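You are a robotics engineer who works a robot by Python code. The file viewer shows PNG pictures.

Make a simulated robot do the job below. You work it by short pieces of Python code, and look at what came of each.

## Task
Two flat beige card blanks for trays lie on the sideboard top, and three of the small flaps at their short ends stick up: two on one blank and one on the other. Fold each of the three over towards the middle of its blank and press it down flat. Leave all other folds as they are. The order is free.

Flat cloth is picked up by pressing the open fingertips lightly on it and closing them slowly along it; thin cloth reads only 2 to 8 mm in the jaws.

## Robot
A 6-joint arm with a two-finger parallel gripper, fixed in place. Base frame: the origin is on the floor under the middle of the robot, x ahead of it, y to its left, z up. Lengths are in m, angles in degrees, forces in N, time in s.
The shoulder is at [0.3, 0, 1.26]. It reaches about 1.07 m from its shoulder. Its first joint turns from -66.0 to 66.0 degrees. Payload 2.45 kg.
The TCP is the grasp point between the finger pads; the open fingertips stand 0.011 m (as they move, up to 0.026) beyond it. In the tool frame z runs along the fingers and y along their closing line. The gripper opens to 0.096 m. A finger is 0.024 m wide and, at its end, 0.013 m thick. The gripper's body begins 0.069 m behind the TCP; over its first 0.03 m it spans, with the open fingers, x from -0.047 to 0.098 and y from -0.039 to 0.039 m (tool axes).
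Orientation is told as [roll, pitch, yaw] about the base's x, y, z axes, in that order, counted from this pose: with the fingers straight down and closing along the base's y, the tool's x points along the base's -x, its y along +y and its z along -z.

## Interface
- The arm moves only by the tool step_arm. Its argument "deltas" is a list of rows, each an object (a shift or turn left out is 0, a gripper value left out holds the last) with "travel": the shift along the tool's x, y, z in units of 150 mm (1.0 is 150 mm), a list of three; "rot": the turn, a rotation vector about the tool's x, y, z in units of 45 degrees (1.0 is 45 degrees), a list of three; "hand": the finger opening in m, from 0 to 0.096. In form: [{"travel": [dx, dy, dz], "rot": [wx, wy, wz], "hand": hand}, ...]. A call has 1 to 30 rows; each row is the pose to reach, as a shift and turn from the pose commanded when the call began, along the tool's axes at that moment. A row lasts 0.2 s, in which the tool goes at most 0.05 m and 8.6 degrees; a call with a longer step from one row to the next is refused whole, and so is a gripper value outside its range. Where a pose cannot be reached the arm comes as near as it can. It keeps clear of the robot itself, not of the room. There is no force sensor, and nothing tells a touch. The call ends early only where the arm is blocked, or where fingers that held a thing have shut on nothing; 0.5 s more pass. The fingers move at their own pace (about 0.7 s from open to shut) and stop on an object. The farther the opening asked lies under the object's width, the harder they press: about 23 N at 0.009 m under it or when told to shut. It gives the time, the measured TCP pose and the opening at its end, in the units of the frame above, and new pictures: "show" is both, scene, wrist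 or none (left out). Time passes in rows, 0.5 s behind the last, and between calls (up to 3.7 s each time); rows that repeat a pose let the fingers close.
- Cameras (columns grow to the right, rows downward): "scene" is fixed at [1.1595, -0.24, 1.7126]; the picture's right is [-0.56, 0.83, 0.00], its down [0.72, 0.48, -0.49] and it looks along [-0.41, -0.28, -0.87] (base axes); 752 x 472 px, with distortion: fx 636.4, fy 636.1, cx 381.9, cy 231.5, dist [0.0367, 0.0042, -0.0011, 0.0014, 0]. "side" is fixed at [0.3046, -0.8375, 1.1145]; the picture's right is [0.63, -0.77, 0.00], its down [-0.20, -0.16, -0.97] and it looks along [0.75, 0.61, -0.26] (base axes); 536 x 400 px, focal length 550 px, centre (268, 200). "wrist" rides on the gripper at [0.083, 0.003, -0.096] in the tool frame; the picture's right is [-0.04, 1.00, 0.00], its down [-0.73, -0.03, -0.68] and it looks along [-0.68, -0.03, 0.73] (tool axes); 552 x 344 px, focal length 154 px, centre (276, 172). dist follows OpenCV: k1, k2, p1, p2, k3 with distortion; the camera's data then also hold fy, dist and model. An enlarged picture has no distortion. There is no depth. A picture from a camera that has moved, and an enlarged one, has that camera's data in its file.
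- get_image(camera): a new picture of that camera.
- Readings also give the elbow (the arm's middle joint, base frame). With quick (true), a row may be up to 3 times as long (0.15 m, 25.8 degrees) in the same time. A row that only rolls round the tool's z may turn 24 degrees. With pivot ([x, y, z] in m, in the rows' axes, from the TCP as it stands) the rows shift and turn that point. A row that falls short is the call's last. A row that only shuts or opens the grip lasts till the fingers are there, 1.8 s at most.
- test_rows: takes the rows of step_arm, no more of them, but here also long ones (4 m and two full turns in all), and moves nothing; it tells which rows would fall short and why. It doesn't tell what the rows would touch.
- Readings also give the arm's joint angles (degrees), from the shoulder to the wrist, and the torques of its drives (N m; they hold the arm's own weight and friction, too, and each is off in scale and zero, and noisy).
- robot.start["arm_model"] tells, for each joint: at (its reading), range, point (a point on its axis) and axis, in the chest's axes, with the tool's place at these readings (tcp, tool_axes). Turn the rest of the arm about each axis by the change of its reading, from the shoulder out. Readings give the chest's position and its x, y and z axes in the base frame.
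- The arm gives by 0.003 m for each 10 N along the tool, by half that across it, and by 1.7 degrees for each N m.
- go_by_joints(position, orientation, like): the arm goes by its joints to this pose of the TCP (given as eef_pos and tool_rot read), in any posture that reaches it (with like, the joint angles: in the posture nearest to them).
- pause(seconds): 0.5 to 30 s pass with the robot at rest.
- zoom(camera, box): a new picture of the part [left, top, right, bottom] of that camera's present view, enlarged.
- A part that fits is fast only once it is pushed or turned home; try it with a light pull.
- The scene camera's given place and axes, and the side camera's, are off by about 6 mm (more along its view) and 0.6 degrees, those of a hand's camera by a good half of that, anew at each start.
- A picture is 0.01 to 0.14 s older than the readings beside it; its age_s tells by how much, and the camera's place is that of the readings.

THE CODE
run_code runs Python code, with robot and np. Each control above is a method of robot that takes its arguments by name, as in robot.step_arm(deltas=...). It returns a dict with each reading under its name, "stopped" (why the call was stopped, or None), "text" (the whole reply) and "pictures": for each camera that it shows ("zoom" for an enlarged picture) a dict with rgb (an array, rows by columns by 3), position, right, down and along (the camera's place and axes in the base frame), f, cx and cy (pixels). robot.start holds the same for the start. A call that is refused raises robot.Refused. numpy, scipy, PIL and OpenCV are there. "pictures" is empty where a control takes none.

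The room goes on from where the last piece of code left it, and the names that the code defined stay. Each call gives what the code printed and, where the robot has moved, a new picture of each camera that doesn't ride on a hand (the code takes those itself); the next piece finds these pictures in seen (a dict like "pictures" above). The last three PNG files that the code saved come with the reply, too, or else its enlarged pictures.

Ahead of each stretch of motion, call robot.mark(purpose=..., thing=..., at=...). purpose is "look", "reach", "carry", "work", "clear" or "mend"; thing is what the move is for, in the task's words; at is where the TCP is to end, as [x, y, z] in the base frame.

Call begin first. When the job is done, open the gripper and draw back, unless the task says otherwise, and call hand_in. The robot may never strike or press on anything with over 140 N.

Request:
begin()

```text
The code runs in /workdir/runs/start0.
t: 0.0
eef_pos: [1.0221, -0.0467, 0.8837]
tool_rot: [0.0, 0.1, 0.0]
gripper_width: 0.0959
joint angles: [3.7, 45.6, 0.0, 69.5, 0.0, -115.0, -3.7]
joint torques: [1.06, 32.2, 0.15, 14.49, 0.02, -0.07, 0.3]
elbow: [0.6452, -0.0225, 0.978]
chest position: [0.3026, -0.0003, 1.2601]
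chest axes: [[1.0, 0.0, -0.0021], [0.0, 1.0, 0.0], [0.0021, 0.0, 1.0]]
at 0 s; pictures: scene, side
```

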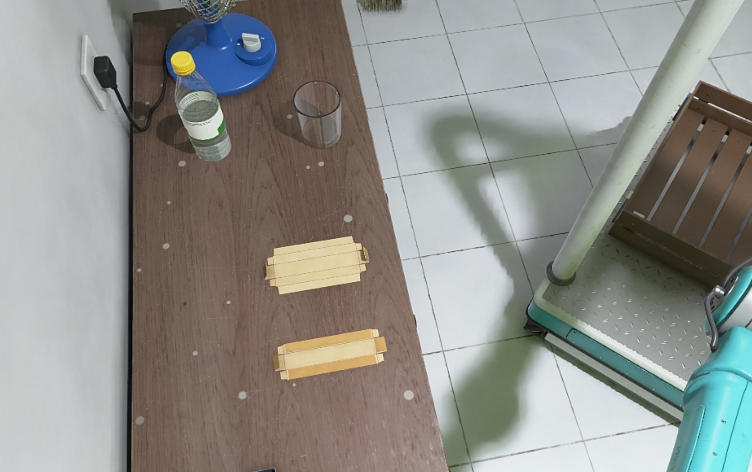

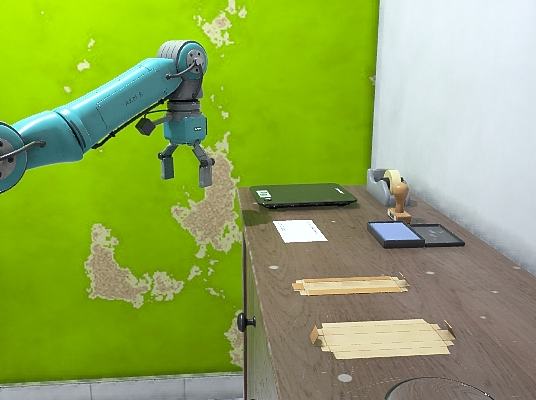

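```python
from PIL import Image
import json
print({k:v for k,v in robot.start.items() if k not in('pictures','text')})
for c,p in robot.start['pictures'].items(): print(c,{k:v for k,v in p.items() if k!='rgb'})
Z={}
def zm(cam,box,name):
    r=robot.zoom(camera=cam,box=box)
    p=r['pictures']['zoom']; Z[name]=p
    Image.fromarray(p['rgb']).save(name+'.png')
    print(name,p['rgb'].shape,{k:v for k,v in p.items() if k!='rgb'})
    return p
zm('scene',[252,220,382,305],'scA')
zm('scene',[264,312,394,397],'scB')
zm('side',[280,255,470,380],'sd')
```

```text
{'stopped': None, 't': 0.0, 'eef_pos': [1.0221, -0.0467, 0.8837], 'tool_rot': [0.0, 0.1, 0.0], 'gripper_width': 0.0959, 'joint angles': [3.7, 45.6, 0.0, 69.5, 0.0, -115.0, -3.7], 'joint torques': [1.06, 32.2, 0.15, 14.49, 0.02, -0.07, 0.3], 'elbow': [0.6452, -0.0225, 0.978], 'chest position': [0.3026, -0.0003, 1.2601], 'chest axes': [[1.0, 0.0, -0.0021], [0.0, 1.0, 0.0], [0.0021, 0.0, 1.0]], 'arm_model': {'at': [3.7, 45.57, 0.0, 69.47, 0.0, -114.99, -3.7], 'range': [[-64.0, 64.0], [-84.0, 124.0], [0.0, 0.0], [2.0, 147.0], [-164.0, 164.0], [-115.0, 115.0], [-172.0, 172.0]], 'point': [[-0.0028, 0.0, 0.101], [-0.0026, 0.0, 0.001], [0.0928, -0.0062, -0.0923], [0.3439, -0.0224, -0.2806], [0.4755, -0.0309, -0.2641], [0.718, -0.0466, -0.1499], [0.7182, -0.0466, -0.2199]], 'axis': [[0.0021, 0.0, -1.0], [-0.0645, -0.9979, -0.0002], [0.0, 0.0, 0.0], [-0.0645, -0.9979, -0.0002], [0.9032, -0.0585, 0.4252], [-0.0645, -0.9979, -0.0002], [0.0031, 0.0, -1.0]], 'slides': [False, False, False, False, False, False, False], 'tcp': [0.7186, -0.0466, -0.3715], 'tool_axes': [[-1.0, 0.0001, -0.0031], [0.0001, 1.0, 0.0], [0.0031, 0.0, -1.0]]}}
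scene {'position': array([ 1.1595, -0.24  ,  1.7126]), 'right': array([-0.5571,  0.8304,  0.    ]), 'down': array([ 0.7221,  0.4845, -0.4939]), 'along': array([-0.4101, -0.2752, -0.8695]), 'f': 636.4, 'cx': 381.9, 'cy': 231.5, 'fy': 636.1, 'dist': array([ 0.0367,  0.0042, -0.0011,  0.0014,  0.    ]), 'model': 'radial', 'age_s': 0.111}
wrist {'position': array([ 0.9385, -0.0446,  0.9815]), 'right': array([ 0.0391,  0.9992, -0.0016]), 'down': array([ 0.7348, -0.0277,  0.6777]), 'along': array([ 0.6771, -0.0277, -0.7353]), 'f': 153.5, 'cx': 276.0, 'cy': 172.0, 'age_s': 0.13}
side {'position': array([ 0.3046, -0.8375,  1.1145]), 'right': array([ 0.6326, -0.7745,  0.    ]), 'down': array([-0.1982, -0.1619, -0.9667]), 'along': array([ 0.7487,  0.6115, -0.2559]), 'f': 549.5, 'cx': 268.0, 'cy': 200.0, 'age_s': 0.129}
scA (472, 752, 3) {'position': array([ 1.1595, -0.24  ,  1.7126]), 'right': array([-0.5571,  0.8304,  0.    ]), 'down': array([ 0.7221,  0.4845, -0.4939]), 'along': array([-0.4101, -0.2752, -0.8695]), 'f': 3532.3, 'cx': 735.9, 'cy': 63.6, 'age_s': 0.111}
scB (472, 752, 3) {'position': array([ 1.1595, -0.24  ,  1.7126]), 'right': array([-0.5571,  0.8304,  0.    ]), 'down': array([ 0.7221,  0.4845, -0.4939]), 'along': array([-0.4101, -0.2752, -0.8695]), 'f': 3539.1, 'cx': 670.1, 'cy': -447.7, 'age_s': 0.111}
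sd (400, 536, 3) {'position': array([ 0.3046, -0.8375,  1.1145]), 'right': array([ 0.6326, -0.7745,  0.    ]), 'down': array([-0.1982, -0.1619, -0.9667]), 'along': array([ 0.7487,  0.6115, -0.2559]), 'f': 1550.2, 'cx': -33.9, 'cy': -131.5, 'age_s': 0.129}
at 0 s; pictures: scA.png, scB.png, sd.png
```

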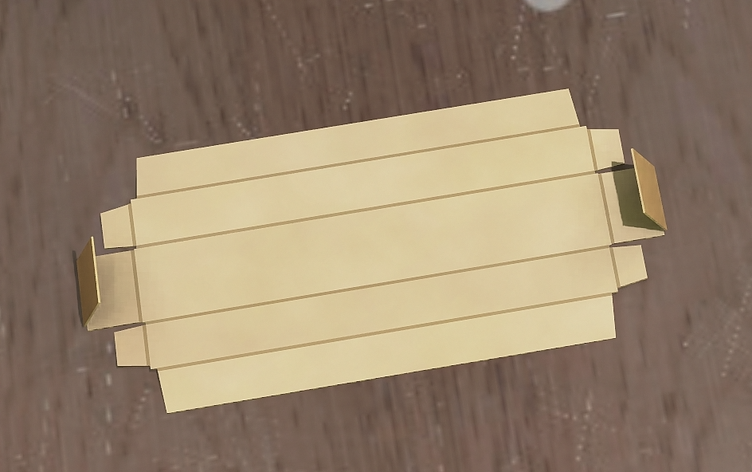

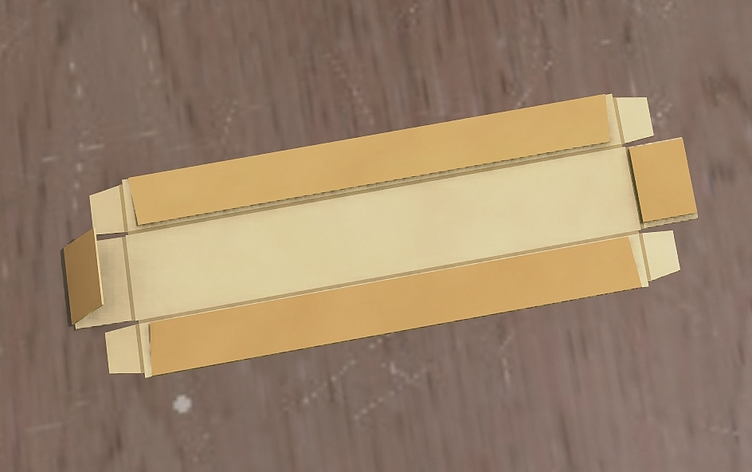

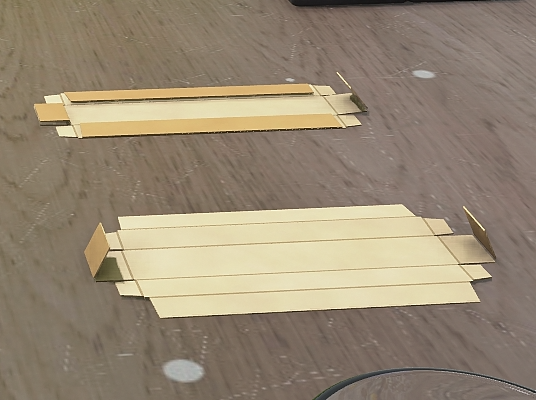

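```python
zm('side',[300,305,380,365],'sdA1')
zm('side',[395,303,475,363],'sdA2')
zm('side',[350,255,430,315],'sdB2')
```

```text
sdA1 (400, 536, 3) {'position': array([ 0.3046, -0.8375,  1.1145]), 'right': array([ 0.6326, -0.7745,  0.    ]), 'down': array([-0.1982, -0.1619, -0.9667]), 'along': array([ 0.7487,  0.6115, -0.2559]), 'f': 3663.3, 'cx': -212.0, 'cy': -700.0, 'age_s': 0.129}
sdA2 (400, 536, 3) {'position': array([ 0.3046, -0.8375,  1.1145]), 'right': array([ 0.6326, -0.7745,  0.    ]), 'down': array([-0.1982, -0.1619, -0.9667]), 'along': array([ 0.7487,  0.6115, -0.2559]), 'f': 3663.3, 'cx': -845.3, 'cy': -686.7, 'age_s': 0.129}
sdB2 (400, 536, 3) {'position': array([ 0.3046, -0.8375,  1.1145]), 'right': array([ 0.6326, -0.7745,  0.    ]), 'down': array([-0.1982, -0.1619, -0.9667]), 'along': array([ 0.7487,  0.6115, -0.2559]), 'f': 3663.3, 'cx': -545.3, 'cy': -366.7, 'age_s': 0.129}
at 0 s; pictures: sdA1.png, sdA2.png, sdB2.png
```

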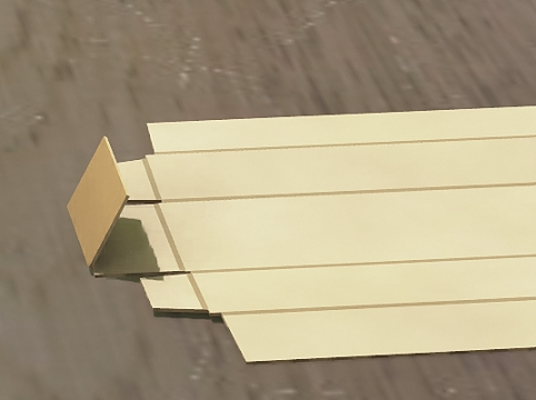

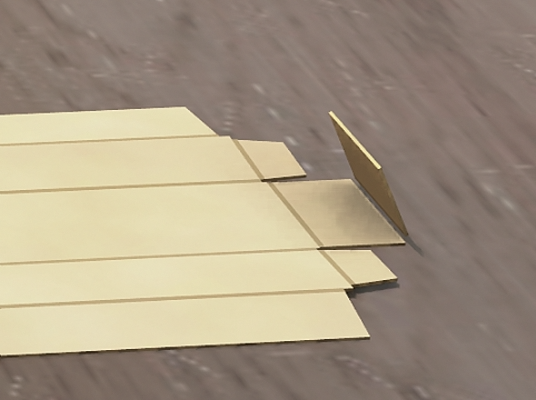

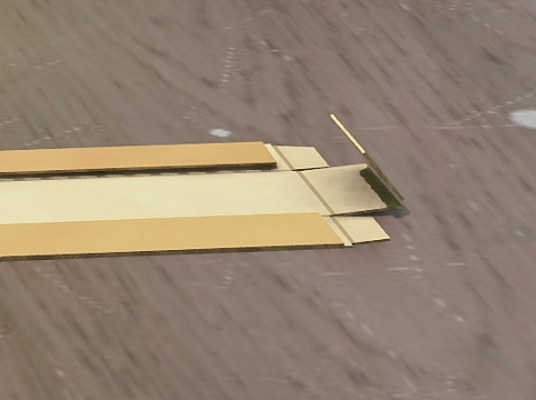

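```python
zm('side',[280,255,360,315],'sdB1')
Image.fromarray(robot.start['pictures']['wrist']['rgb']).resize((1104,688)).save('w0.png')
zm('side',[120,80,260,200],'grip')
```

```text
sdB1 (400, 536, 3) {'position': array([ 0.3046, -0.8375,  1.1145]), 'right': array([ 0.6326, -0.7745,  0.    ]), 'down': array([-0.1982, -0.1619, -0.9667]), 'along': array([ 0.7487,  0.6115, -0.2559]), 'f': 3663.3, 'cx': -78.7, 'cy': -366.7, 'age_s': 0.129}
grip (400, 536, 3) {'position': array([ 0.3046, -0.8375,  1.1145]), 'right': array([ 0.6326, -0.7745,  0.    ]), 'down': array([-0.1982, -0.1619, -0.9667]), 'along': array([ 0.7487,  0.6115, -0.2559]), 'f': 1831.7, 'cx': 528.0, 'cy': 400.0, 'age_s': 0.129}
at 0 s; pictures: sdB1.png, w0.png, grip.png
```

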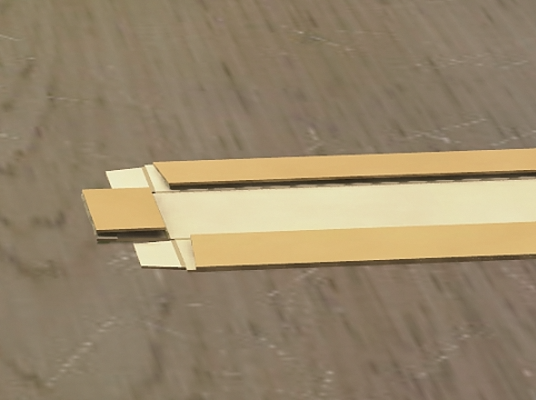

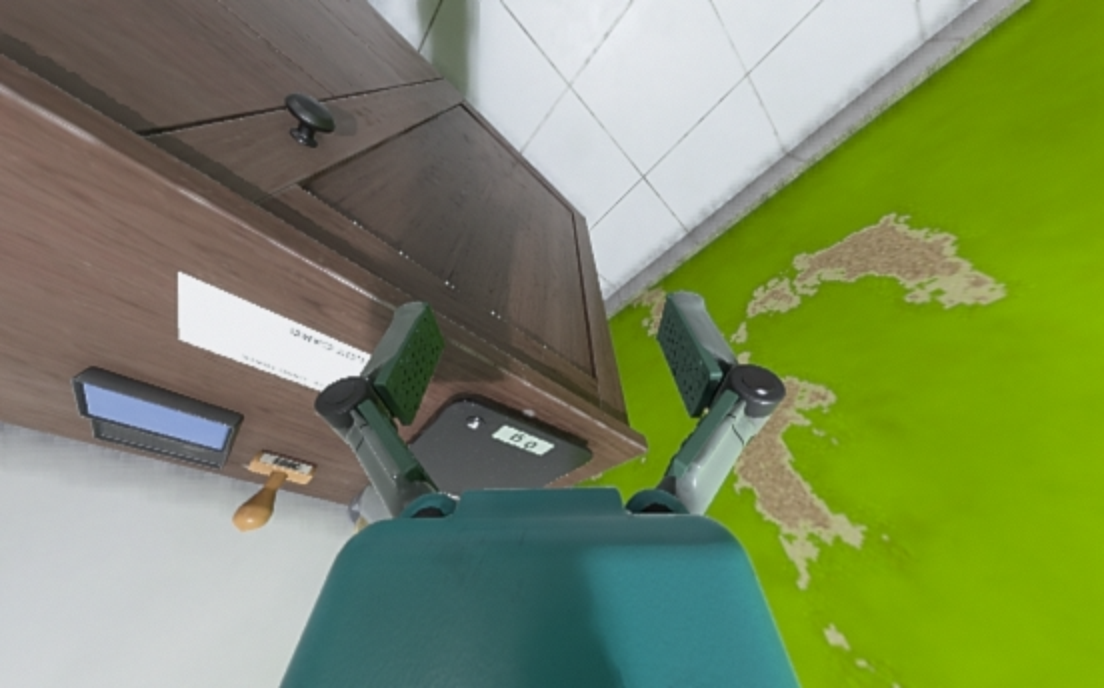

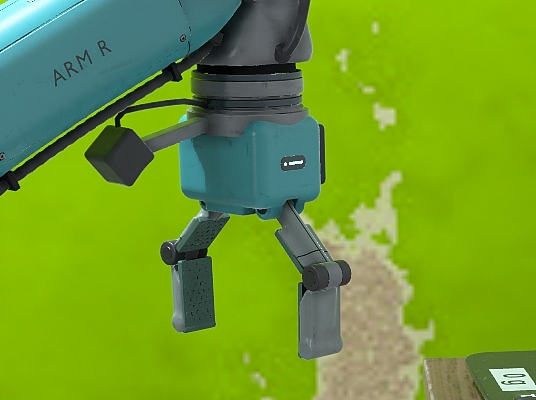

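```python
np.set_printoptions(precision=4,suppress=True)
def ray(p,uv):
    d=p['along']+p['right']*(uv[0]-p['cx'])/p['f']+p['down']*(uv[1]-p['cy'])/p['f']
    return np.array(p['position']),d/np.linalg.norm(d)
def tri(*obs):
    A=np.zeros((3,3));b=np.zeros(3);rs=[]
    for n,uv in obs:
        o,d=ray(Z[n] if isinstance(n,str) else n,uv);M=np.eye(3)-np.outer(d,d);A+=M;b+=M@o;rs.append((o,M))
    x=np.linalg.solve(A,b)
    return x,[M@(x-o) for o,M in rs]
def proj(p,X):
    v=np.array(X)-p['position'];z=v@p['along']
    return np.array([p['cx']+p['f']*(v@p['right'])/z,p['cy']+p['f']*(v@p['down'])/z])
def onz(n,uv,z):
    o,d=ray(Z[n] if isinstance(n,str) else n,uv);return o+d*(z-o[2])/d[2]
pts={
'Ac1':(('scA',(569,89)),('sdA1',(247,361))),
'Ac2':(('scA',(137,158)),('sdA2',(369,337))),
'Ac3':(('scA',(616,338)),('sdA1',(147,123))),
'Ac4':(('scA',(167,412)),('sdA2',(185,107))),
'A1tn':(('scA',(632,149)),('sdA1',(128,196))),
'A1tf':(('scA',(646,212)),('sdA1',(107,136))),
'A1hn':(('scA',(652,166)),('sdA1',(89,267))),
'A1hf':(('scA',(666,230)),('sdA1',(67,207))),
'A2tn':(('scA',(93,237)),('sdA2',(380,168))),
'A2tf':(('scA',(99,302)),('sdA2',(331,112))),
'A2hn':(('scA',(77,260)),('sdA2',(408,235))),
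'A2hf':(('scA',(87,330)),('sdA2',(353,179))),
'B2tn':(('scB',(95,229)),('sdB2',(365,153))),
'B2tf':(('scB',(103,305)),('sdB2',(332,115))),
'B2hn':(('scB',(64,248)),('sdB2',(404,200))),
'B2hf':(('scB',(76,328)),('sdB2',(366,164))),
'B1hn':(('scB',(682,138)),('sdB1',(96,231))),
'B1hf':(('scB',(697,213)),('sdB1',(83,189))),
'B1tn':(('scB',(628,147)),('sdB1',(165,228))),
'B1tf':(('scB',(643,222)),('sdB1',(151,187))),
}
P={}
for k,o in pts.items():
    x,r=tri(*o);P[k]=x;print(k,x,r[0]*1000)
```

```text
Ac1 [ 0.7615 -0.5634  0.798 ] [-1.4857  2.2631 -0.1618]
Ac2 [ 0.8511 -0.654   0.798 ] [-1.6433  3.2273 -0.9219]
Ac3 [ 0.82   -0.5053  0.7974] [-1.7223  2.5409 -0.108 ]
Ac4 [ 0.9096 -0.5961  0.7977] [-1.8261  3.405  -0.8438]
A1tn [ 0.7733 -0.532   0.8115] [-1.5646  2.2945 -0.0816]
A1tf [ 0.7882 -0.5172  0.8117] [-1.4049  2.0473 -0.0577]
A1hn [ 0.769  -0.5278  0.7986] [-1.7893  2.5886 -0.0616]
A1hf [ 0.7839 -0.5128  0.7983] [-1.7481  2.5111 -0.0413]
A2tn [ 0.8828 -0.6422  0.8117] [-1.5851  3.1648 -0.9408]
A2tf [ 0.8977 -0.6276  0.8117] [-1.6908  3.3274 -0.9569]
A2hn [ 0.8871 -0.6469  0.7988] [-1.6973  3.4042 -1.0267]
A2hf [ 0.9025 -0.631   0.7977] [-1.6898  3.336  -0.9673]
B2tn [ 0.9878 -0.5335  0.8102] [-1.9056  3.4511 -0.7779]
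B2tf [ 1.0028 -0.5188  0.8103] [-2.0066  3.5944 -0.7814]
B2hn [ 0.9944 -0.5404  0.7992] [-2.0336  3.7262 -0.8785]
B2hf [ 1.0095 -0.5245  0.7981] [-2.051   3.7115 -0.8386]
B1hn [ 0.8765 -0.4219  0.7987] [-2.0263  2.8024  0.0567]
B1hf [ 0.8919 -0.4068  0.7988] [-1.9761  2.7197  0.0697]
B1tn [ 0.8867 -0.4324  0.7989] [-2.1004  2.9748 -0.0139]
B1tf [ 0.9021 -0.4174  0.7988] [-1.9556  2.7567  0.0031]
at 0 s; pictures: none, as the robot has not moved
```

```python
zm('side',[150,135,230,195],'tips0')
zm('wrist',[160,135,260,215],'wL0')
zm('wrist',[305,130,405,210],'wR0')
sc=robot.start['pictures']['scene'];sd=robot.start['pictures']['side']
for n,uv in dict(glass=(322,130),bottle=(212,148),fan=(222,55),edge1=(343,10),edge2=(447,470),back1=(133,20),back2=(131,465)).items(): print(n,onz(sc,uv,0.797))
for n,uv in dict(pad=(385,248),pad2=(465,246),stamp=(399,221),paper=(285,242),laptop=(265,208)).items(): print(n,onz(sd,uv,0.797))
```

```text
tips0 (400, 536, 3) {'position': array([ 0.3046, -0.8375,  1.1145]), 'right': array([ 0.6326, -0.7745,  0.    ]), 'down': array([-0.1982, -0.1619, -0.9667]), 'along': array([ 0.7487,  0.6115, -0.2559]), 'f': 3663.3, 'cx': 788.0, 'cy': 433.3, 'age_s': 0.129}
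wL0 (344, 552, 3) {'position': array([ 0.9385, -0.0446,  0.9815]), 'right': array([ 0.0391,  0.9992, -0.0016]), 'down': array([ 0.7348, -0.0277,  0.6777]), 'along': array([ 0.6771, -0.0277, -0.7353]), 'f': 659.9, 'cx': 559.8, 'cy': 159.1, 'age_s': 0.13}
wR0 (344, 552, 3) {'position': array([ 0.9385, -0.0446,  0.9815]), 'right': array([ 0.0391,  0.9992, -0.0016]), 'down': array([ 0.7348, -0.0277,  0.6777]), 'along': array([ 0.6771, -0.0277, -0.7353]), 'f': 659.9, 'cx': -63.7, 'cy': 180.6, 'age_s': 0.13}
glass [ 0.612  -0.7386  0.797 ]
bottle [ 0.7543 -0.8777  0.797 ]
fan [ 0.5715 -1.0127  0.797 ]
edge1 [ 0.3361 -0.8892  0.797 ]
edge2 [ 0.9889 -0.2475  0.797 ]
back1 [ 0.5985 -1.2278  0.797 ]
back2 [ 1.2244 -0.6102  0.797 ]
pad [ 1.1126 -0.4341  0.797 ]
pad2 [ 1.2085 -0.5356  0.797 ]
stamp [ 1.2716 -0.3814  0.797 ]
paper [ 1.0297 -0.2838  0.797 ]
laptop [ 1.1776 -0.1162  0.797 ]
at 0 s; pictures: tips0.png, wL0.png, wR0.png
```

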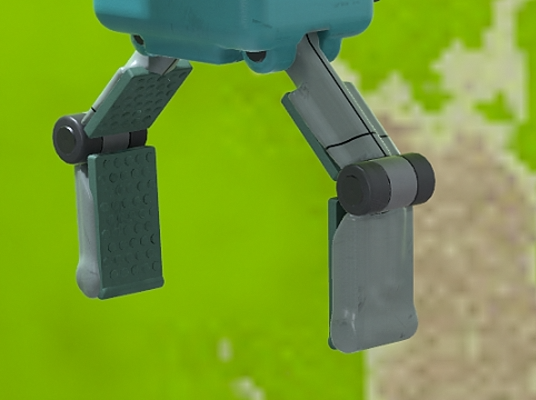

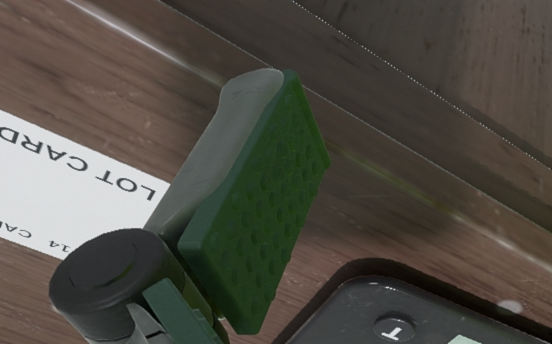

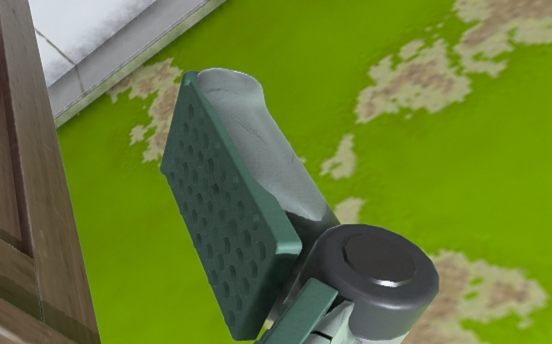

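```python
from scipy.spatial.transform import Rotation as Ro
R0=np.diag([-1.,1,-1])
def Rof(rpy): return Ro.from_euler('xyz',rpy,degrees=True).as_matrix()@R0
cmd={'p':np.array(robot.start['eef_pos']),'R':Rof(robot.start['tool_rot'])}
def rows_of(path,c=None):
    c=c or cmd;rows=[]
    for p,R,h in path:
        r={'travel':(c['R'].T@(np.array(p)-c['p'])/0.15).tolist(),'rot':(Ro.from_matrix(c['R'].T@R).as_rotvec(degrees=True)/45).tolist()}
        if h is not None:r['hand']=float(h)
        rows.append(r)
    return rows
log=[]
def go(path,show='none'):
    r=robot.step_arm(deltas=rows_of(path),show=show)
    cmd['p']=np.array(path[-1][0],float);cmd['R']=path[-1][1]
    log.append(r)
    print('cmd',cmd['p'],{k:r[k] for k in('stopped','t','eef_pos','tool_rot','gripper_width','joint angles','joint torques')})
    return r
def ease(t): return 0.5-0.5*np.cos(np.pi*t)
uA=(P['Ac2']+P['Ac4']-P['Ac1']-P['Ac3']);uA[2]=0;uA/=np.linalg.norm(uA)
uB=(P['B2hn']+P['B2hf']-P['B1hn']-P['B1hf']);uB[2]=0;uB/=np.linalg.norm(uB)
print(np.degrees(np.arctan2(uA[1],uA[0])),np.degrees(np.arctan2(uB[1],uB[0])))
hB=(P['B2hn']+P['B2hf'])/2
tgt=hB-uB*0.002;tgt[2]=0.862
p0=cmd['p'].copy();N=18
path1=[]
for i in range(1,N+1):
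    s=ease(i/N);p=p0+(tgt-p0)*s;p[2]=p0[2]+(tgt[2]-p0[2])*s**2
    path1.append((p,Rof([0,0.1*(1-s),-45.1*s]),0.0 if i>=4 else None))
print(tgt,robot.test_rows(deltas=rows_of(path1))['text'])
Rw=Rof([0,0,-45.2])
print(robot.test_rows(deltas=rows_of([([1.0,-0.53,0.815],Rw,None),([.895,-.64,.86],Rw,None),([.895,-.64,.815],Rw,None),([.777,-.52,.815],Rw,None),([.777,-.52,.85],Rw,None),([.777,-.52,.865],Rw,None),([.777,-.52,.9],Rw,None)]))['text'])
```

```text
-45.32557835776724 -45.07595701794119
[ 1.0005 -0.531   0.862 ] would fall short: row 13, 14, 15, 16, 17, 18 (row 13: the arm is stretched; short by 0.008 m and 1.0 degrees; no clear posture reaches the last pose from here)
would fall short: row 1, 2, 3, 4, 7 (row 1: the arm is stretched; short by 0.111 m and 10.0 degrees; no clear posture reaches the last pose from here; it does with the tool turned by [0.0, -15.0, 0.0] degrees about the base axes)
at 0 s; pictures: scene, side
```

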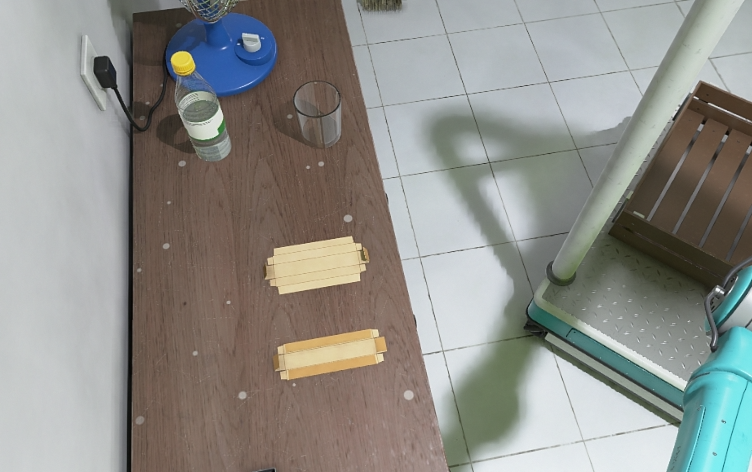

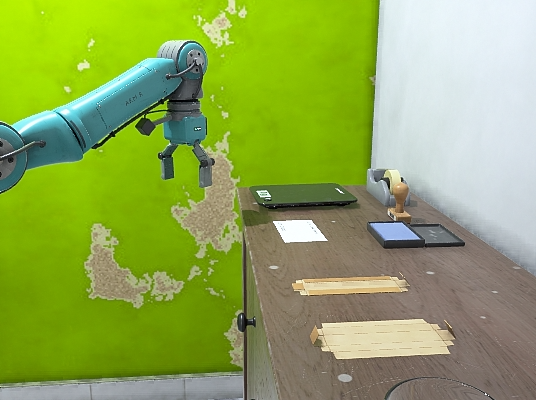

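```python
def Rtilt(yaw,a):
    # fingers lean outward (along the yaw direction) by a degrees
    return Ro.from_euler('z',yaw,degrees=True).as_matrix()@Ro.from_euler('y',-a,degrees=True).as_matrix()@R0
hA1=(P['A1hn']+P['A1hf'])/2;hA2=(P['A2hn']+P['A2hf'])/2
for nm,h in(('A2',hA2),('B2',hB)):
  for a in (16,18,20,22,24,27):
    R=Rtilt(-45.2,a);e=np.array([0.011,0,0.025])
    p=h-uA*0.003+np.array([0,0,-0.006])-R@e
    t=robot.test_rows(deltas=rows_of([(p+[0,0,0.04],R,None),(p,R,None)]))
    print(nm,a,p,t['text'])
tgt=hA1.copy();tgt[2]=0.860
S=np.array([0.3,0,0]);p0=cmd['p'].copy()
r0=np.hypot(*(p0-S)[:2]);r1=np.hypot(*(tgt-S)[:2]);a0=np.arctan2(p0[1],p0[0]-.3);a1=np.arctan2(tgt[1],tgt[0]-.3)
N=19;path1=[]
for i in range(1,N+1):
    s=ease(i/N);r=r0+(r1-r0)*s;a=a0+(a1-a0)*s
    path1.append((np.array([.3+r*np.cos(a),r*np.sin(a),p0[2]+(tgt[2]-p0[2])*s]),Rtilt(-45.3*s,0),0.0 if i>=5 else None))
print(tgt,robot.test_rows(deltas=rows_of(path1))['text'])
```

```text
A2 16 [ 0.8953 -0.6394  0.8193] every row is in reach
A2 18 [ 0.8946 -0.6387  0.8194] every row is in reach
A2 20 [ 0.8939 -0.638   0.8195] every row is in reach
A2 22 [ 0.8933 -0.6374  0.8196] every row is in reach
A2 24 [ 0.8926 -0.6367  0.8196] every row is in reach
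A2 27 [ 0.8916 -0.6357  0.8195] every row is in reach
B2 16 [ 1.0024 -0.5329  0.8197] would fall short: row 2 (row 2: the arm is stretched; short by 0.022 m and 0.0 degrees; no clear posture reaches the last pose from here; it does with the tool turned by [-21.0, -21.0, 0.0] degrees about the base axes)
B2 18 [ 1.0018 -0.5323  0.8199] every row is in reach
B2 20 [ 1.0011 -0.5316  0.8199] every row is in reach
B2 22 [ 1.0004 -0.5309  0.82  ] every row is in reach
B2 24 [ 0.9998 -0.5302  0.82  ] every row is in reach
B2 27 [ 0.9988 -0.5292  0.8199] every row is in reach
[ 0.7764 -0.5203  0.86  ] every row is in reach
at 0 s; pictures: scene, side
```

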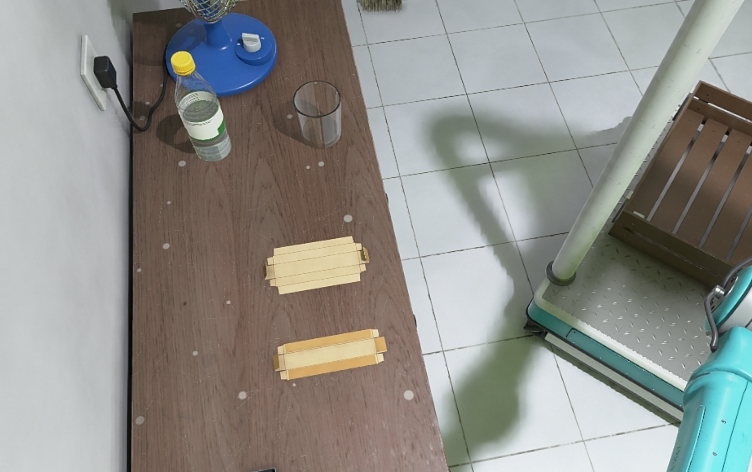

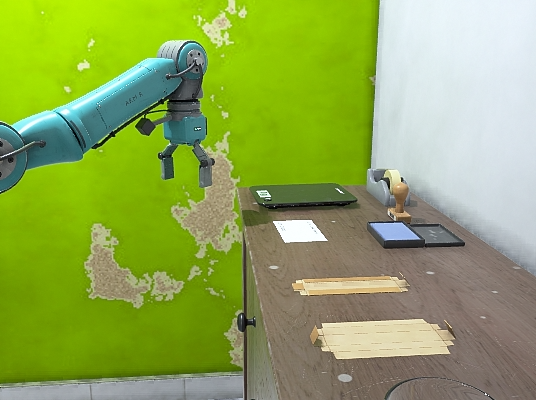

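```python
robot.mark(purpose='reach',thing='near end flap of the blank with two raised flaps',at=tgt.tolist())
r=go(path1)
def zat(cam,X,w,name):
    p=robot.get_image(camera=cam)['pictures'][cam];u,v=proj(p,X);H,W=p['rgb'].shape[:2];h=w*H/W
    return zm(cam,[int(round(u-w/2)),int(round(v-h/2)),int(round(u+w/2)),int(round(v+h/2))],name)
X=hA1+[0,0,0.025]
zat('scene',X,126,'sc1');zat('side',X,88,'sd1');zat('wrist',X,130,'w1');
```

```text
cmd [ 0.7764 -0.5203  0.86  ] {'stopped': None, 't': 4.8, 'eef_pos': [0.7753, -0.5206, 0.8604], 'tool_rot': [0.2, 0.0, -45.1], 'gripper_width': 0.0002, 'joint angles': [47.7, 41.9, 0.0, 73.0, 0.3, -114.9, -2.4], 'joint torques': [1.77, 31.74, 0.1, 12.86, 0.07, -0.35, 0.34]}
sc1 (472, 752, 3) {'position': array([ 1.1595, -0.24  ,  1.7126]), 'right': array([-0.5571,  0.8304,  0.    ]), 'down': array([ 0.7221,  0.4845, -0.4939]), 'along': array([-0.4101, -0.2752, -0.8695]), 'f': 3793.9, 'cx': 446.7, 'cy': 134.3, 'age_s': 0.125}
sd1 (400, 536, 3) {'position': array([ 0.3046, -0.8375,  1.1145]), 'right': array([ 0.6326, -0.7745,  0.    ]), 'down': array([-0.1982, -0.1619, -0.9667]), 'along': array([ 0.7487,  0.6115, -0.2559]), 'f': 3346.9, 'cx': -18.3, 'cy': -534.0, 'age_s': 0.109}
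w1 (344, 552, 3) {'position': array([ 0.7185, -0.4594,  0.9583]), 'right': array([0.7368, 0.6762, 0.005 ]), 'down': array([ 0.4947, -0.5441,  0.6777]), 'along': array([ 0.4609, -0.4968, -0.7353]), 'f': 651.6, 'cx': 271.8, 'cy': 297.3, 'age_s': 0.111}
at 5 s; pictures: scene, side, sc1.png, sd1.png, w1.png
```

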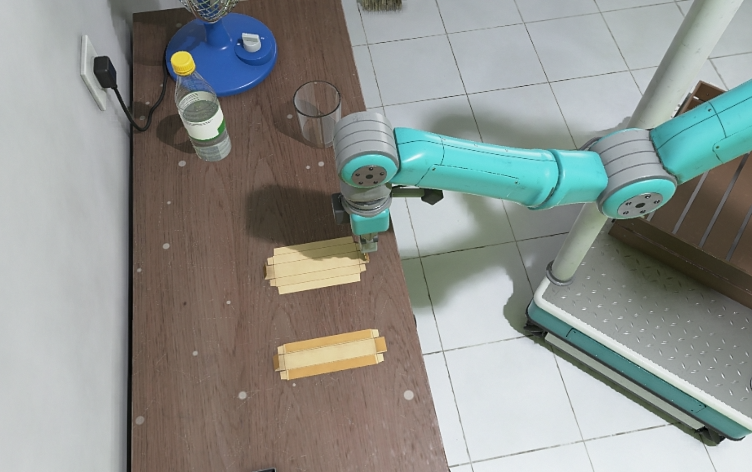

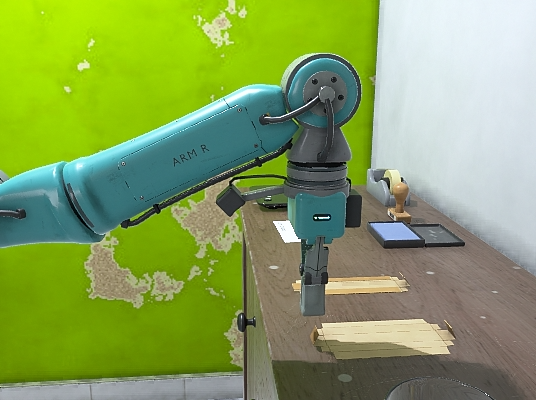

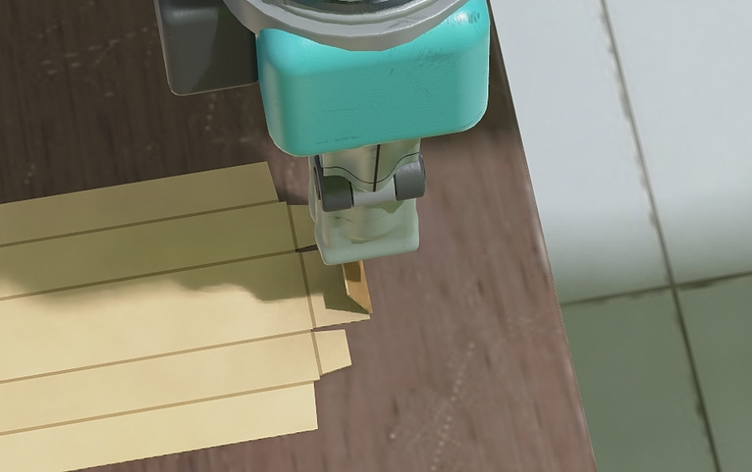

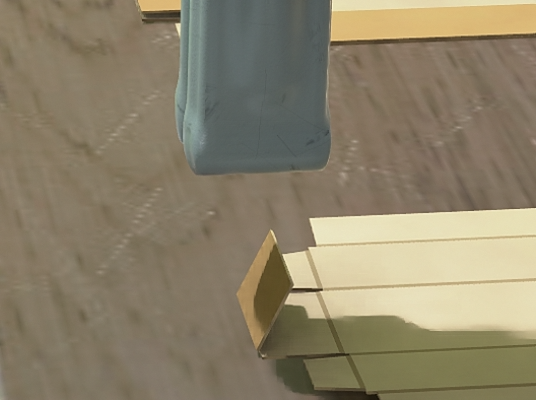

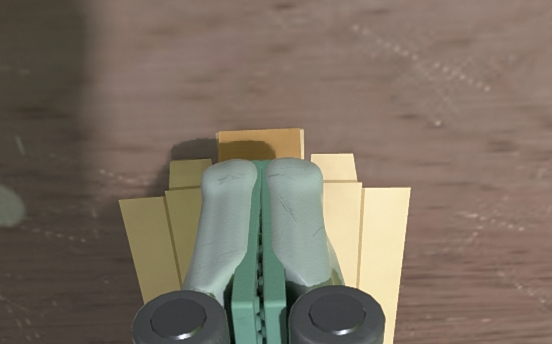

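```python
from PIL import ImageDraw
T1=(np.array(r['eef_pos']),Rof(r['tool_rot']))
def big(name,k=2,marks=(),out=None):
    p=Z[name];im=Image.fromarray(p['rgb']);im=im.resize((im.width*k,im.height*k),Image.LANCZOS);d=ImageDraw.Draw(im)
    for X in marks:
        u,v=proj(p,X)*k;d.ellipse([u-2,v-2,u+2,v+2],fill=(255,0,0))
    im.save((out or name)+'.png')
def tipbox(T,zt=0.026): return [T[0]+T[1]@np.array([x,y,zt]) for x in(-.012,.012) for y in(-.013,0,.013)]
zm('wrist',[220,90,440,230],'w1b')
zat('side',T1[0]+[0,0,-0.01],160,'sd1b')
big('w1b',2,list(P.values())+tipbox(T1));big('sd1b',2,list(P.values())+tipbox(T1));big('sc1',2,list(P.values())+tipbox(T1))
```

```text
w1b (344, 552, 3) {'position': array([ 0.7185, -0.4594,  0.9583]), 'right': array([0.7368, 0.6762, 0.005 ]), 'down': array([ 0.4947, -0.5441,  0.6777]), 'along': array([ 0.4609, -0.4968, -0.7353]), 'f': 377.1, 'cx': 143.3, 'cy': 201.5, 'age_s': 0.111}
sd1b (400, 536, 3) {'position': array([ 0.3046, -0.8375,  1.1145]), 'right': array([ 0.6326, -0.7745,  0.    ]), 'down': array([-0.1982, -0.1619, -0.9667]), 'along': array([ 0.7487,  0.6115, -0.2559]), 'f': 1831.7, 'cx': 111.3, 'cy': -130.0, 'age_s': 0.109}
at 5 s; pictures: w1b.png, sd1b.png, sc1.png
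```

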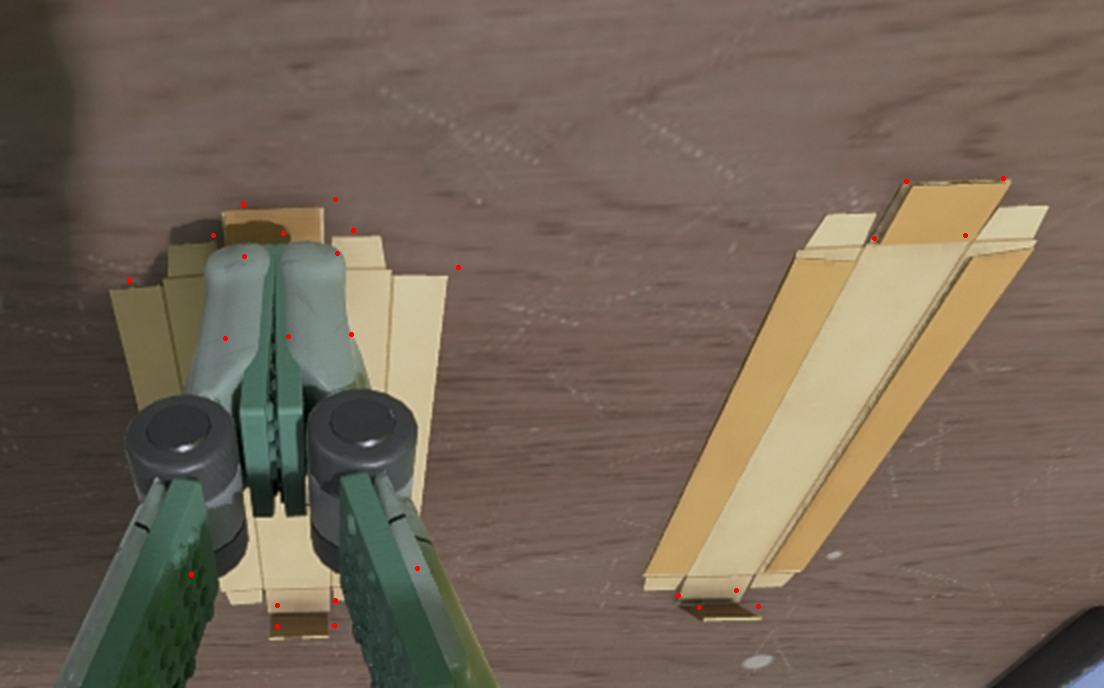

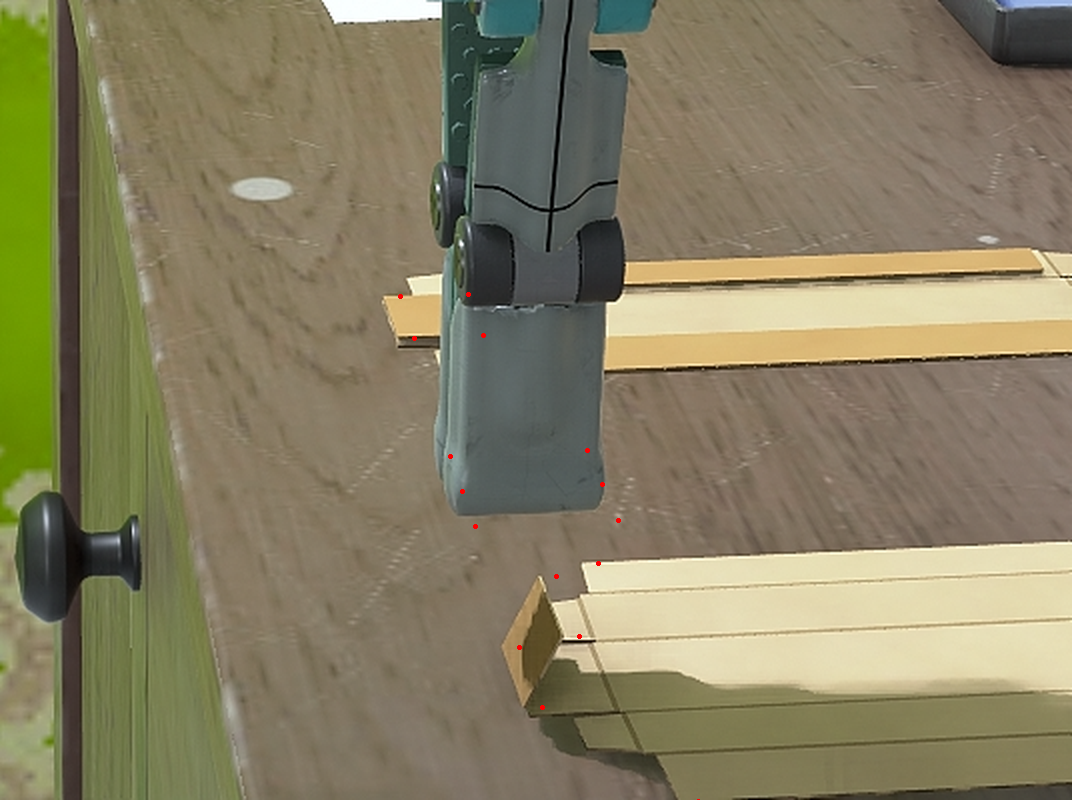

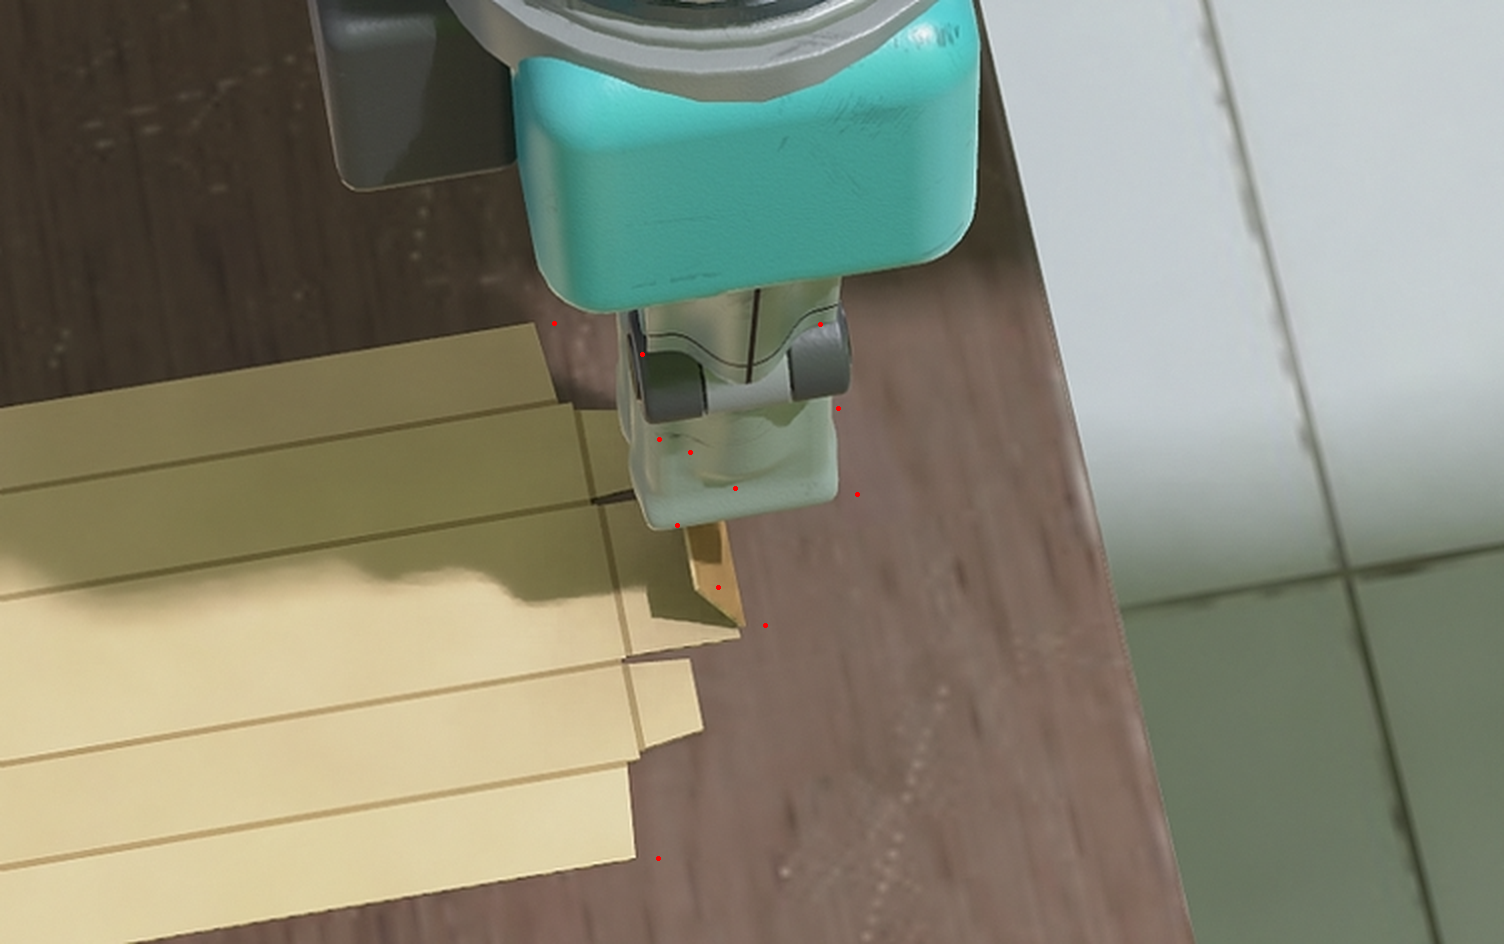

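```python
from scipy.optimize import least_squares
obs=[(k,n,np.array(uv,float)) for k,o in pts.items() for n,uv in o]
for k,uv in dict(A1hn=(222,211),A1hf=(324,208),Ac1=(110,290),Ac3=(448,276),A2tn=(270,638),A2tf=(328,636),B1hn=(910,185),B1hf=(1010,183),B1tn=(876,245),B1tf=(968,243),B2tn=(702,619),B2tf=(761,618),B2hn=(678,602),B2hf=(738,601)).items(): obs.append((k,'w1b',np.array(uv)/2))
def camof(n): return 0 if n.startswith('sc') else (2 if n.startswith('w') else 1)
def fixcam(p,c):
    M=np.stack([p['right'],p['down'],p['along']],1);M2=M@Ro.from_rotvec(c[3:]).as_matrix()
    q=dict(p);q['position']=p['position']+M@c[:3];q['right'],q['down'],q['along']=M2.T;return q
keys=list(P)
T0=(np.array(robot.start['eef_pos']),Rof(robot.start['tool_rot']))
def res(x):
    C=x[:18].reshape(3,6);zt,xk,yk,zk,ztab=x[18:23];X=dict(zip(keys,x[23:].reshape(-1,3)));o=[]
    def e(n,Xw,uv,smm):
        q=fixcam(Z[n],C[camof(n)]);d=(Xw-q['position'])@q['along'];o.extend((proj(q,Xw)-np.array(uv))*d/q['f']*1000/smm)
    for k,n,uv in obs:e(n,X[k],uv,0.35)
    W=lambda T,v:T[0]+T[1]@np.array(v)
    e('sd1b',W(T1,[0,-.012,zt-.0002]),(265,256.5),.5)
    e('sc1',W(T1,[0,.0128,zt-.001]),(371,257.5),.5)
    e('w1b',W(T1,[.011,0,zt-.0005]),(138,122),.5)
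    e('sd1b',W(T1,[0,-yk,zk]),(273,131),.5);e('sc1',W(T1,[0,yk,zk]),(374,187.5),.7)
    e('w1b',W(T1,[xk,-yk,zk]),(89,214),.3);e('w1b',W(T1,[xk,yk,zk]),(181.5,211.5),.3)
    e('tips0',W(T0,[0,.048,.011]),(132,293),1.);e('tips0',W(T0,[0,-.060,.011]),(376,346),1.)
    e('wL0',W(T0,[.011,-.048,.0105]),(297,72),.7);e('wR0',W(T0,[.011,.048,.0105]),(184,73),.7)
    e('wL0',W(T0,[-.011,-.048,.0105]),(330,163),.7);e('wR0',W(T0,[-.011,.048,.0105]),(161,168),.7)
    for k in('Ac1','Ac2','Ac3','Ac4'):o.append((X[k][2]-ztab)/.0002)
    for k in('B1hn','B1hf','B1tn','B1tf'):o.append((X[k][2]-ztab-.001)/.0005)
    for i,s in enumerate((1,1,.55)):o.extend(C[i]/(s*np.array([.004,.004,.007,.007,.007,.007])))
    o.append((zt-.0258)/.0005);o.append((xk-.0145)/.001)
    return np.array(o)
x0=np.r_[np.zeros(18),.026,.0145,.013,-.018,.798,np.concatenate([P[k] for k in keys])]
s=least_squares(res,x0,x_scale=.001);print(s.cost,len(s.fun),np.abs(s.fun).max());C=s.x[:18].reshape(3,6);print(C,s.x[18:23])
Q=dict(zip(keys,s.x[23:].reshape(-1,3)))
for k in keys:print(k,Q[k],(Q[k]-P[k])*1000)
for f in('A1','A2','B2','B1'):
    h=(Q[f+'hn']+Q[f+'hf'])/2;t=(Q[f+'tn']+Q[f+'tf'])/2;d=t-h;print(f,h,t,np.linalg.norm(d),np.degrees(np.arctan2(d[2],np.hypot(*d[:2]))))
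```

```text
55.4204594584471 162 4.213783667728007
[[-0.003  -0.0003  0.0051  0.0021  0.0054 -0.0082]
 [-0.0024  0.0014 -0.0029  0.0032  0.0062 -0.0064]
 [ 0.002  -0.0029  0.0039 -0.0037 -0.0017  0.0047]] [ 0.0253  0.0117  0.0127 -0.0205  0.7995]
Ac1 [ 0.7599 -0.5643  0.7994] [-1.61   -0.8794  1.4785]
Ac2 [ 0.8496 -0.6544  0.7995] [-1.5354 -0.4431  1.4496]
Ac3 [ 0.8182 -0.5064  0.7994] [-1.8474 -1.0722  1.9946]
Ac4 [ 0.9079 -0.5967  0.7995] [-1.7755 -0.5431  1.8067]
A1tn [ 0.7716 -0.5329  0.8129] [-1.6921 -0.9397  1.3429]
A1tf [ 0.7864 -0.5182  0.8131] [-1.739  -0.9822  1.4466]
A1hn [ 0.7669 -0.529   0.8   ] [-2.0349 -1.1802  1.4008]
A1hf [ 0.7826 -0.5136  0.7999] [-1.3042 -0.7926  1.6199]
A2tn [ 0.8812 -0.6426  0.8132] [-1.5642 -0.4466  1.4846]
A2tf [ 0.896  -0.6281  0.8132] [-1.6879 -0.4729  1.482 ]
A2hn [ 0.8855 -0.6473  0.8003] [-1.6065 -0.4224  1.4873]
A2hf [ 0.9008 -0.6314  0.7993] [-1.6857 -0.4562  1.6085]
B2tn [ 0.9859 -0.5339  0.8127] [-1.9043 -0.4276  2.4939]
B2tf [ 1.0006 -0.5195  0.8128] [-2.1617 -0.7118  2.5735]
B2hn [ 0.9921 -0.541   0.8009] [-2.2663 -0.5391  1.6856]
B2hf [ 1.0072 -0.5252  0.8006] [-2.2789 -0.7466  2.4883]
B1hn [ 0.8744 -0.4231  0.8007] [-2.0982 -1.2585  2.0226]
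B1hf [ 0.8898 -0.4082  0.8009] [-2.116  -1.3782  2.1147]
B1tn [ 0.8846 -0.4338  0.8009] [-2.0996 -1.3499  1.9975]
B1tf [ 0.8999 -0.419   0.8009] [-2.1906 -1.5824  2.0743]
A1 [ 0.7748 -0.5213  0.8   ] [ 0.779  -0.5256  0.813 ] 0.014353853382966386 65.14163037322415
A2 [ 0.8931 -0.6394  0.7998] [ 0.8886 -0.6354  0.8132] 0.01469314475547912 65.76672153653726
B2 [ 0.9997 -0.5331  0.8008] [ 0.9933 -0.5267  0.8128] 0.01502367134843277 52.989802847777504
B1 [ 0.8821 -0.4157  0.8008] [ 0.8923 -0.4264  0.8009] 0.014778916267443815 0.12775008716171365
at 5 s; pictures: none, as the robot has not moved
```

```python
ZT=0.0255
uA=(Q['Ac2']+Q['Ac4']-Q['Ac1']-Q['Ac3']);uA[2]=0;uA/=np.linalg.norm(uA);yawA=np.degrees(np.arctan2(uA[1],uA[0]))
hA1=(Q['A1hn']+Q['A1hf'])/2;ez=np.array([0,0,1.])
Rv=Rtilt(-45.3,0);L=14.5
sz=[(-1,31),(-3,23),(-3.5,17.5),(-2,14.6)]+[(L*np.cos(t)-6.5,L*np.sin(t)) for t in np.radians([65,55,45,35,25,15,5])]+[(8,-1),(8,-3),(8,-4.5)]
path=[(hA1+uA*s/1000+ez*(z/1000+ZT),Rv,None) for s,z in sz]
robot.mark(purpose='work',thing='near end flap of the blank with two raised flaps',at=path[-1][0].tolist())
r=go(path)
X=hA1+[0,0,0.025]
zm('scene',[252,220,382,305],'sc2');zm('side',[285,300,365,360],'sd2');zm('side',[395,303,475,363],'sd2b');
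```

```text
cmd [ 0.7804 -0.527   0.821 ] {'stopped': None, 't': 7.8, 'eef_pos': [0.7795, -0.528, 0.8272], 'tool_rot': [0.2, -0.1, -45.1], 'gripper_width': 0.0002, 'joint angles': [47.8, 41.6, 0.0, 68.3, 0.2, -109.8, -2.6], 'joint torques': [-0.19, 24.21, -0.06, 9.9, 0.14, 0.74, 0.33]}
sc2 (472, 752, 3) {'position': array([ 1.1595, -0.24  ,  1.7126]), 'right': array([-0.5571,  0.8304,  0.    ]), 'down': array([ 0.7221,  0.4845, -0.4939]), 'along': array([-0.4101, -0.2752, -0.8695]), 'f': 3532.3, 'cx': 735.9, 'cy': 63.6, 'age_s': 0.123}
sd2 (400, 536, 3) {'position': array([ 0.3046, -0.8375,  1.1145]), 'right': array([ 0.6326, -0.7745,  0.    ]), 'down': array([-0.1982, -0.1619, -0.9667]), 'along': array([ 0.7487,  0.6115, -0.2559]), 'f': 3663.3, 'cx': -112.0, 'cy': -666.7, 'age_s': 0.107}
sd2b (400, 536, 3) {'position': array([ 0.3046, -0.8375,  1.1145]), 'right': array([ 0.6326, -0.7745,  0.    ]), 'down': array([-0.1982, -0.1619, -0.9667]), 'along': array([ 0.7487,  0.6115, -0.2559]), 'f': 3663.3, 'cx': -845.3, 'cy': -686.7, 'age_s': 0.107}
at 8 s; pictures: scene, side, sc2.png, sd2.png, sd2b.png
```

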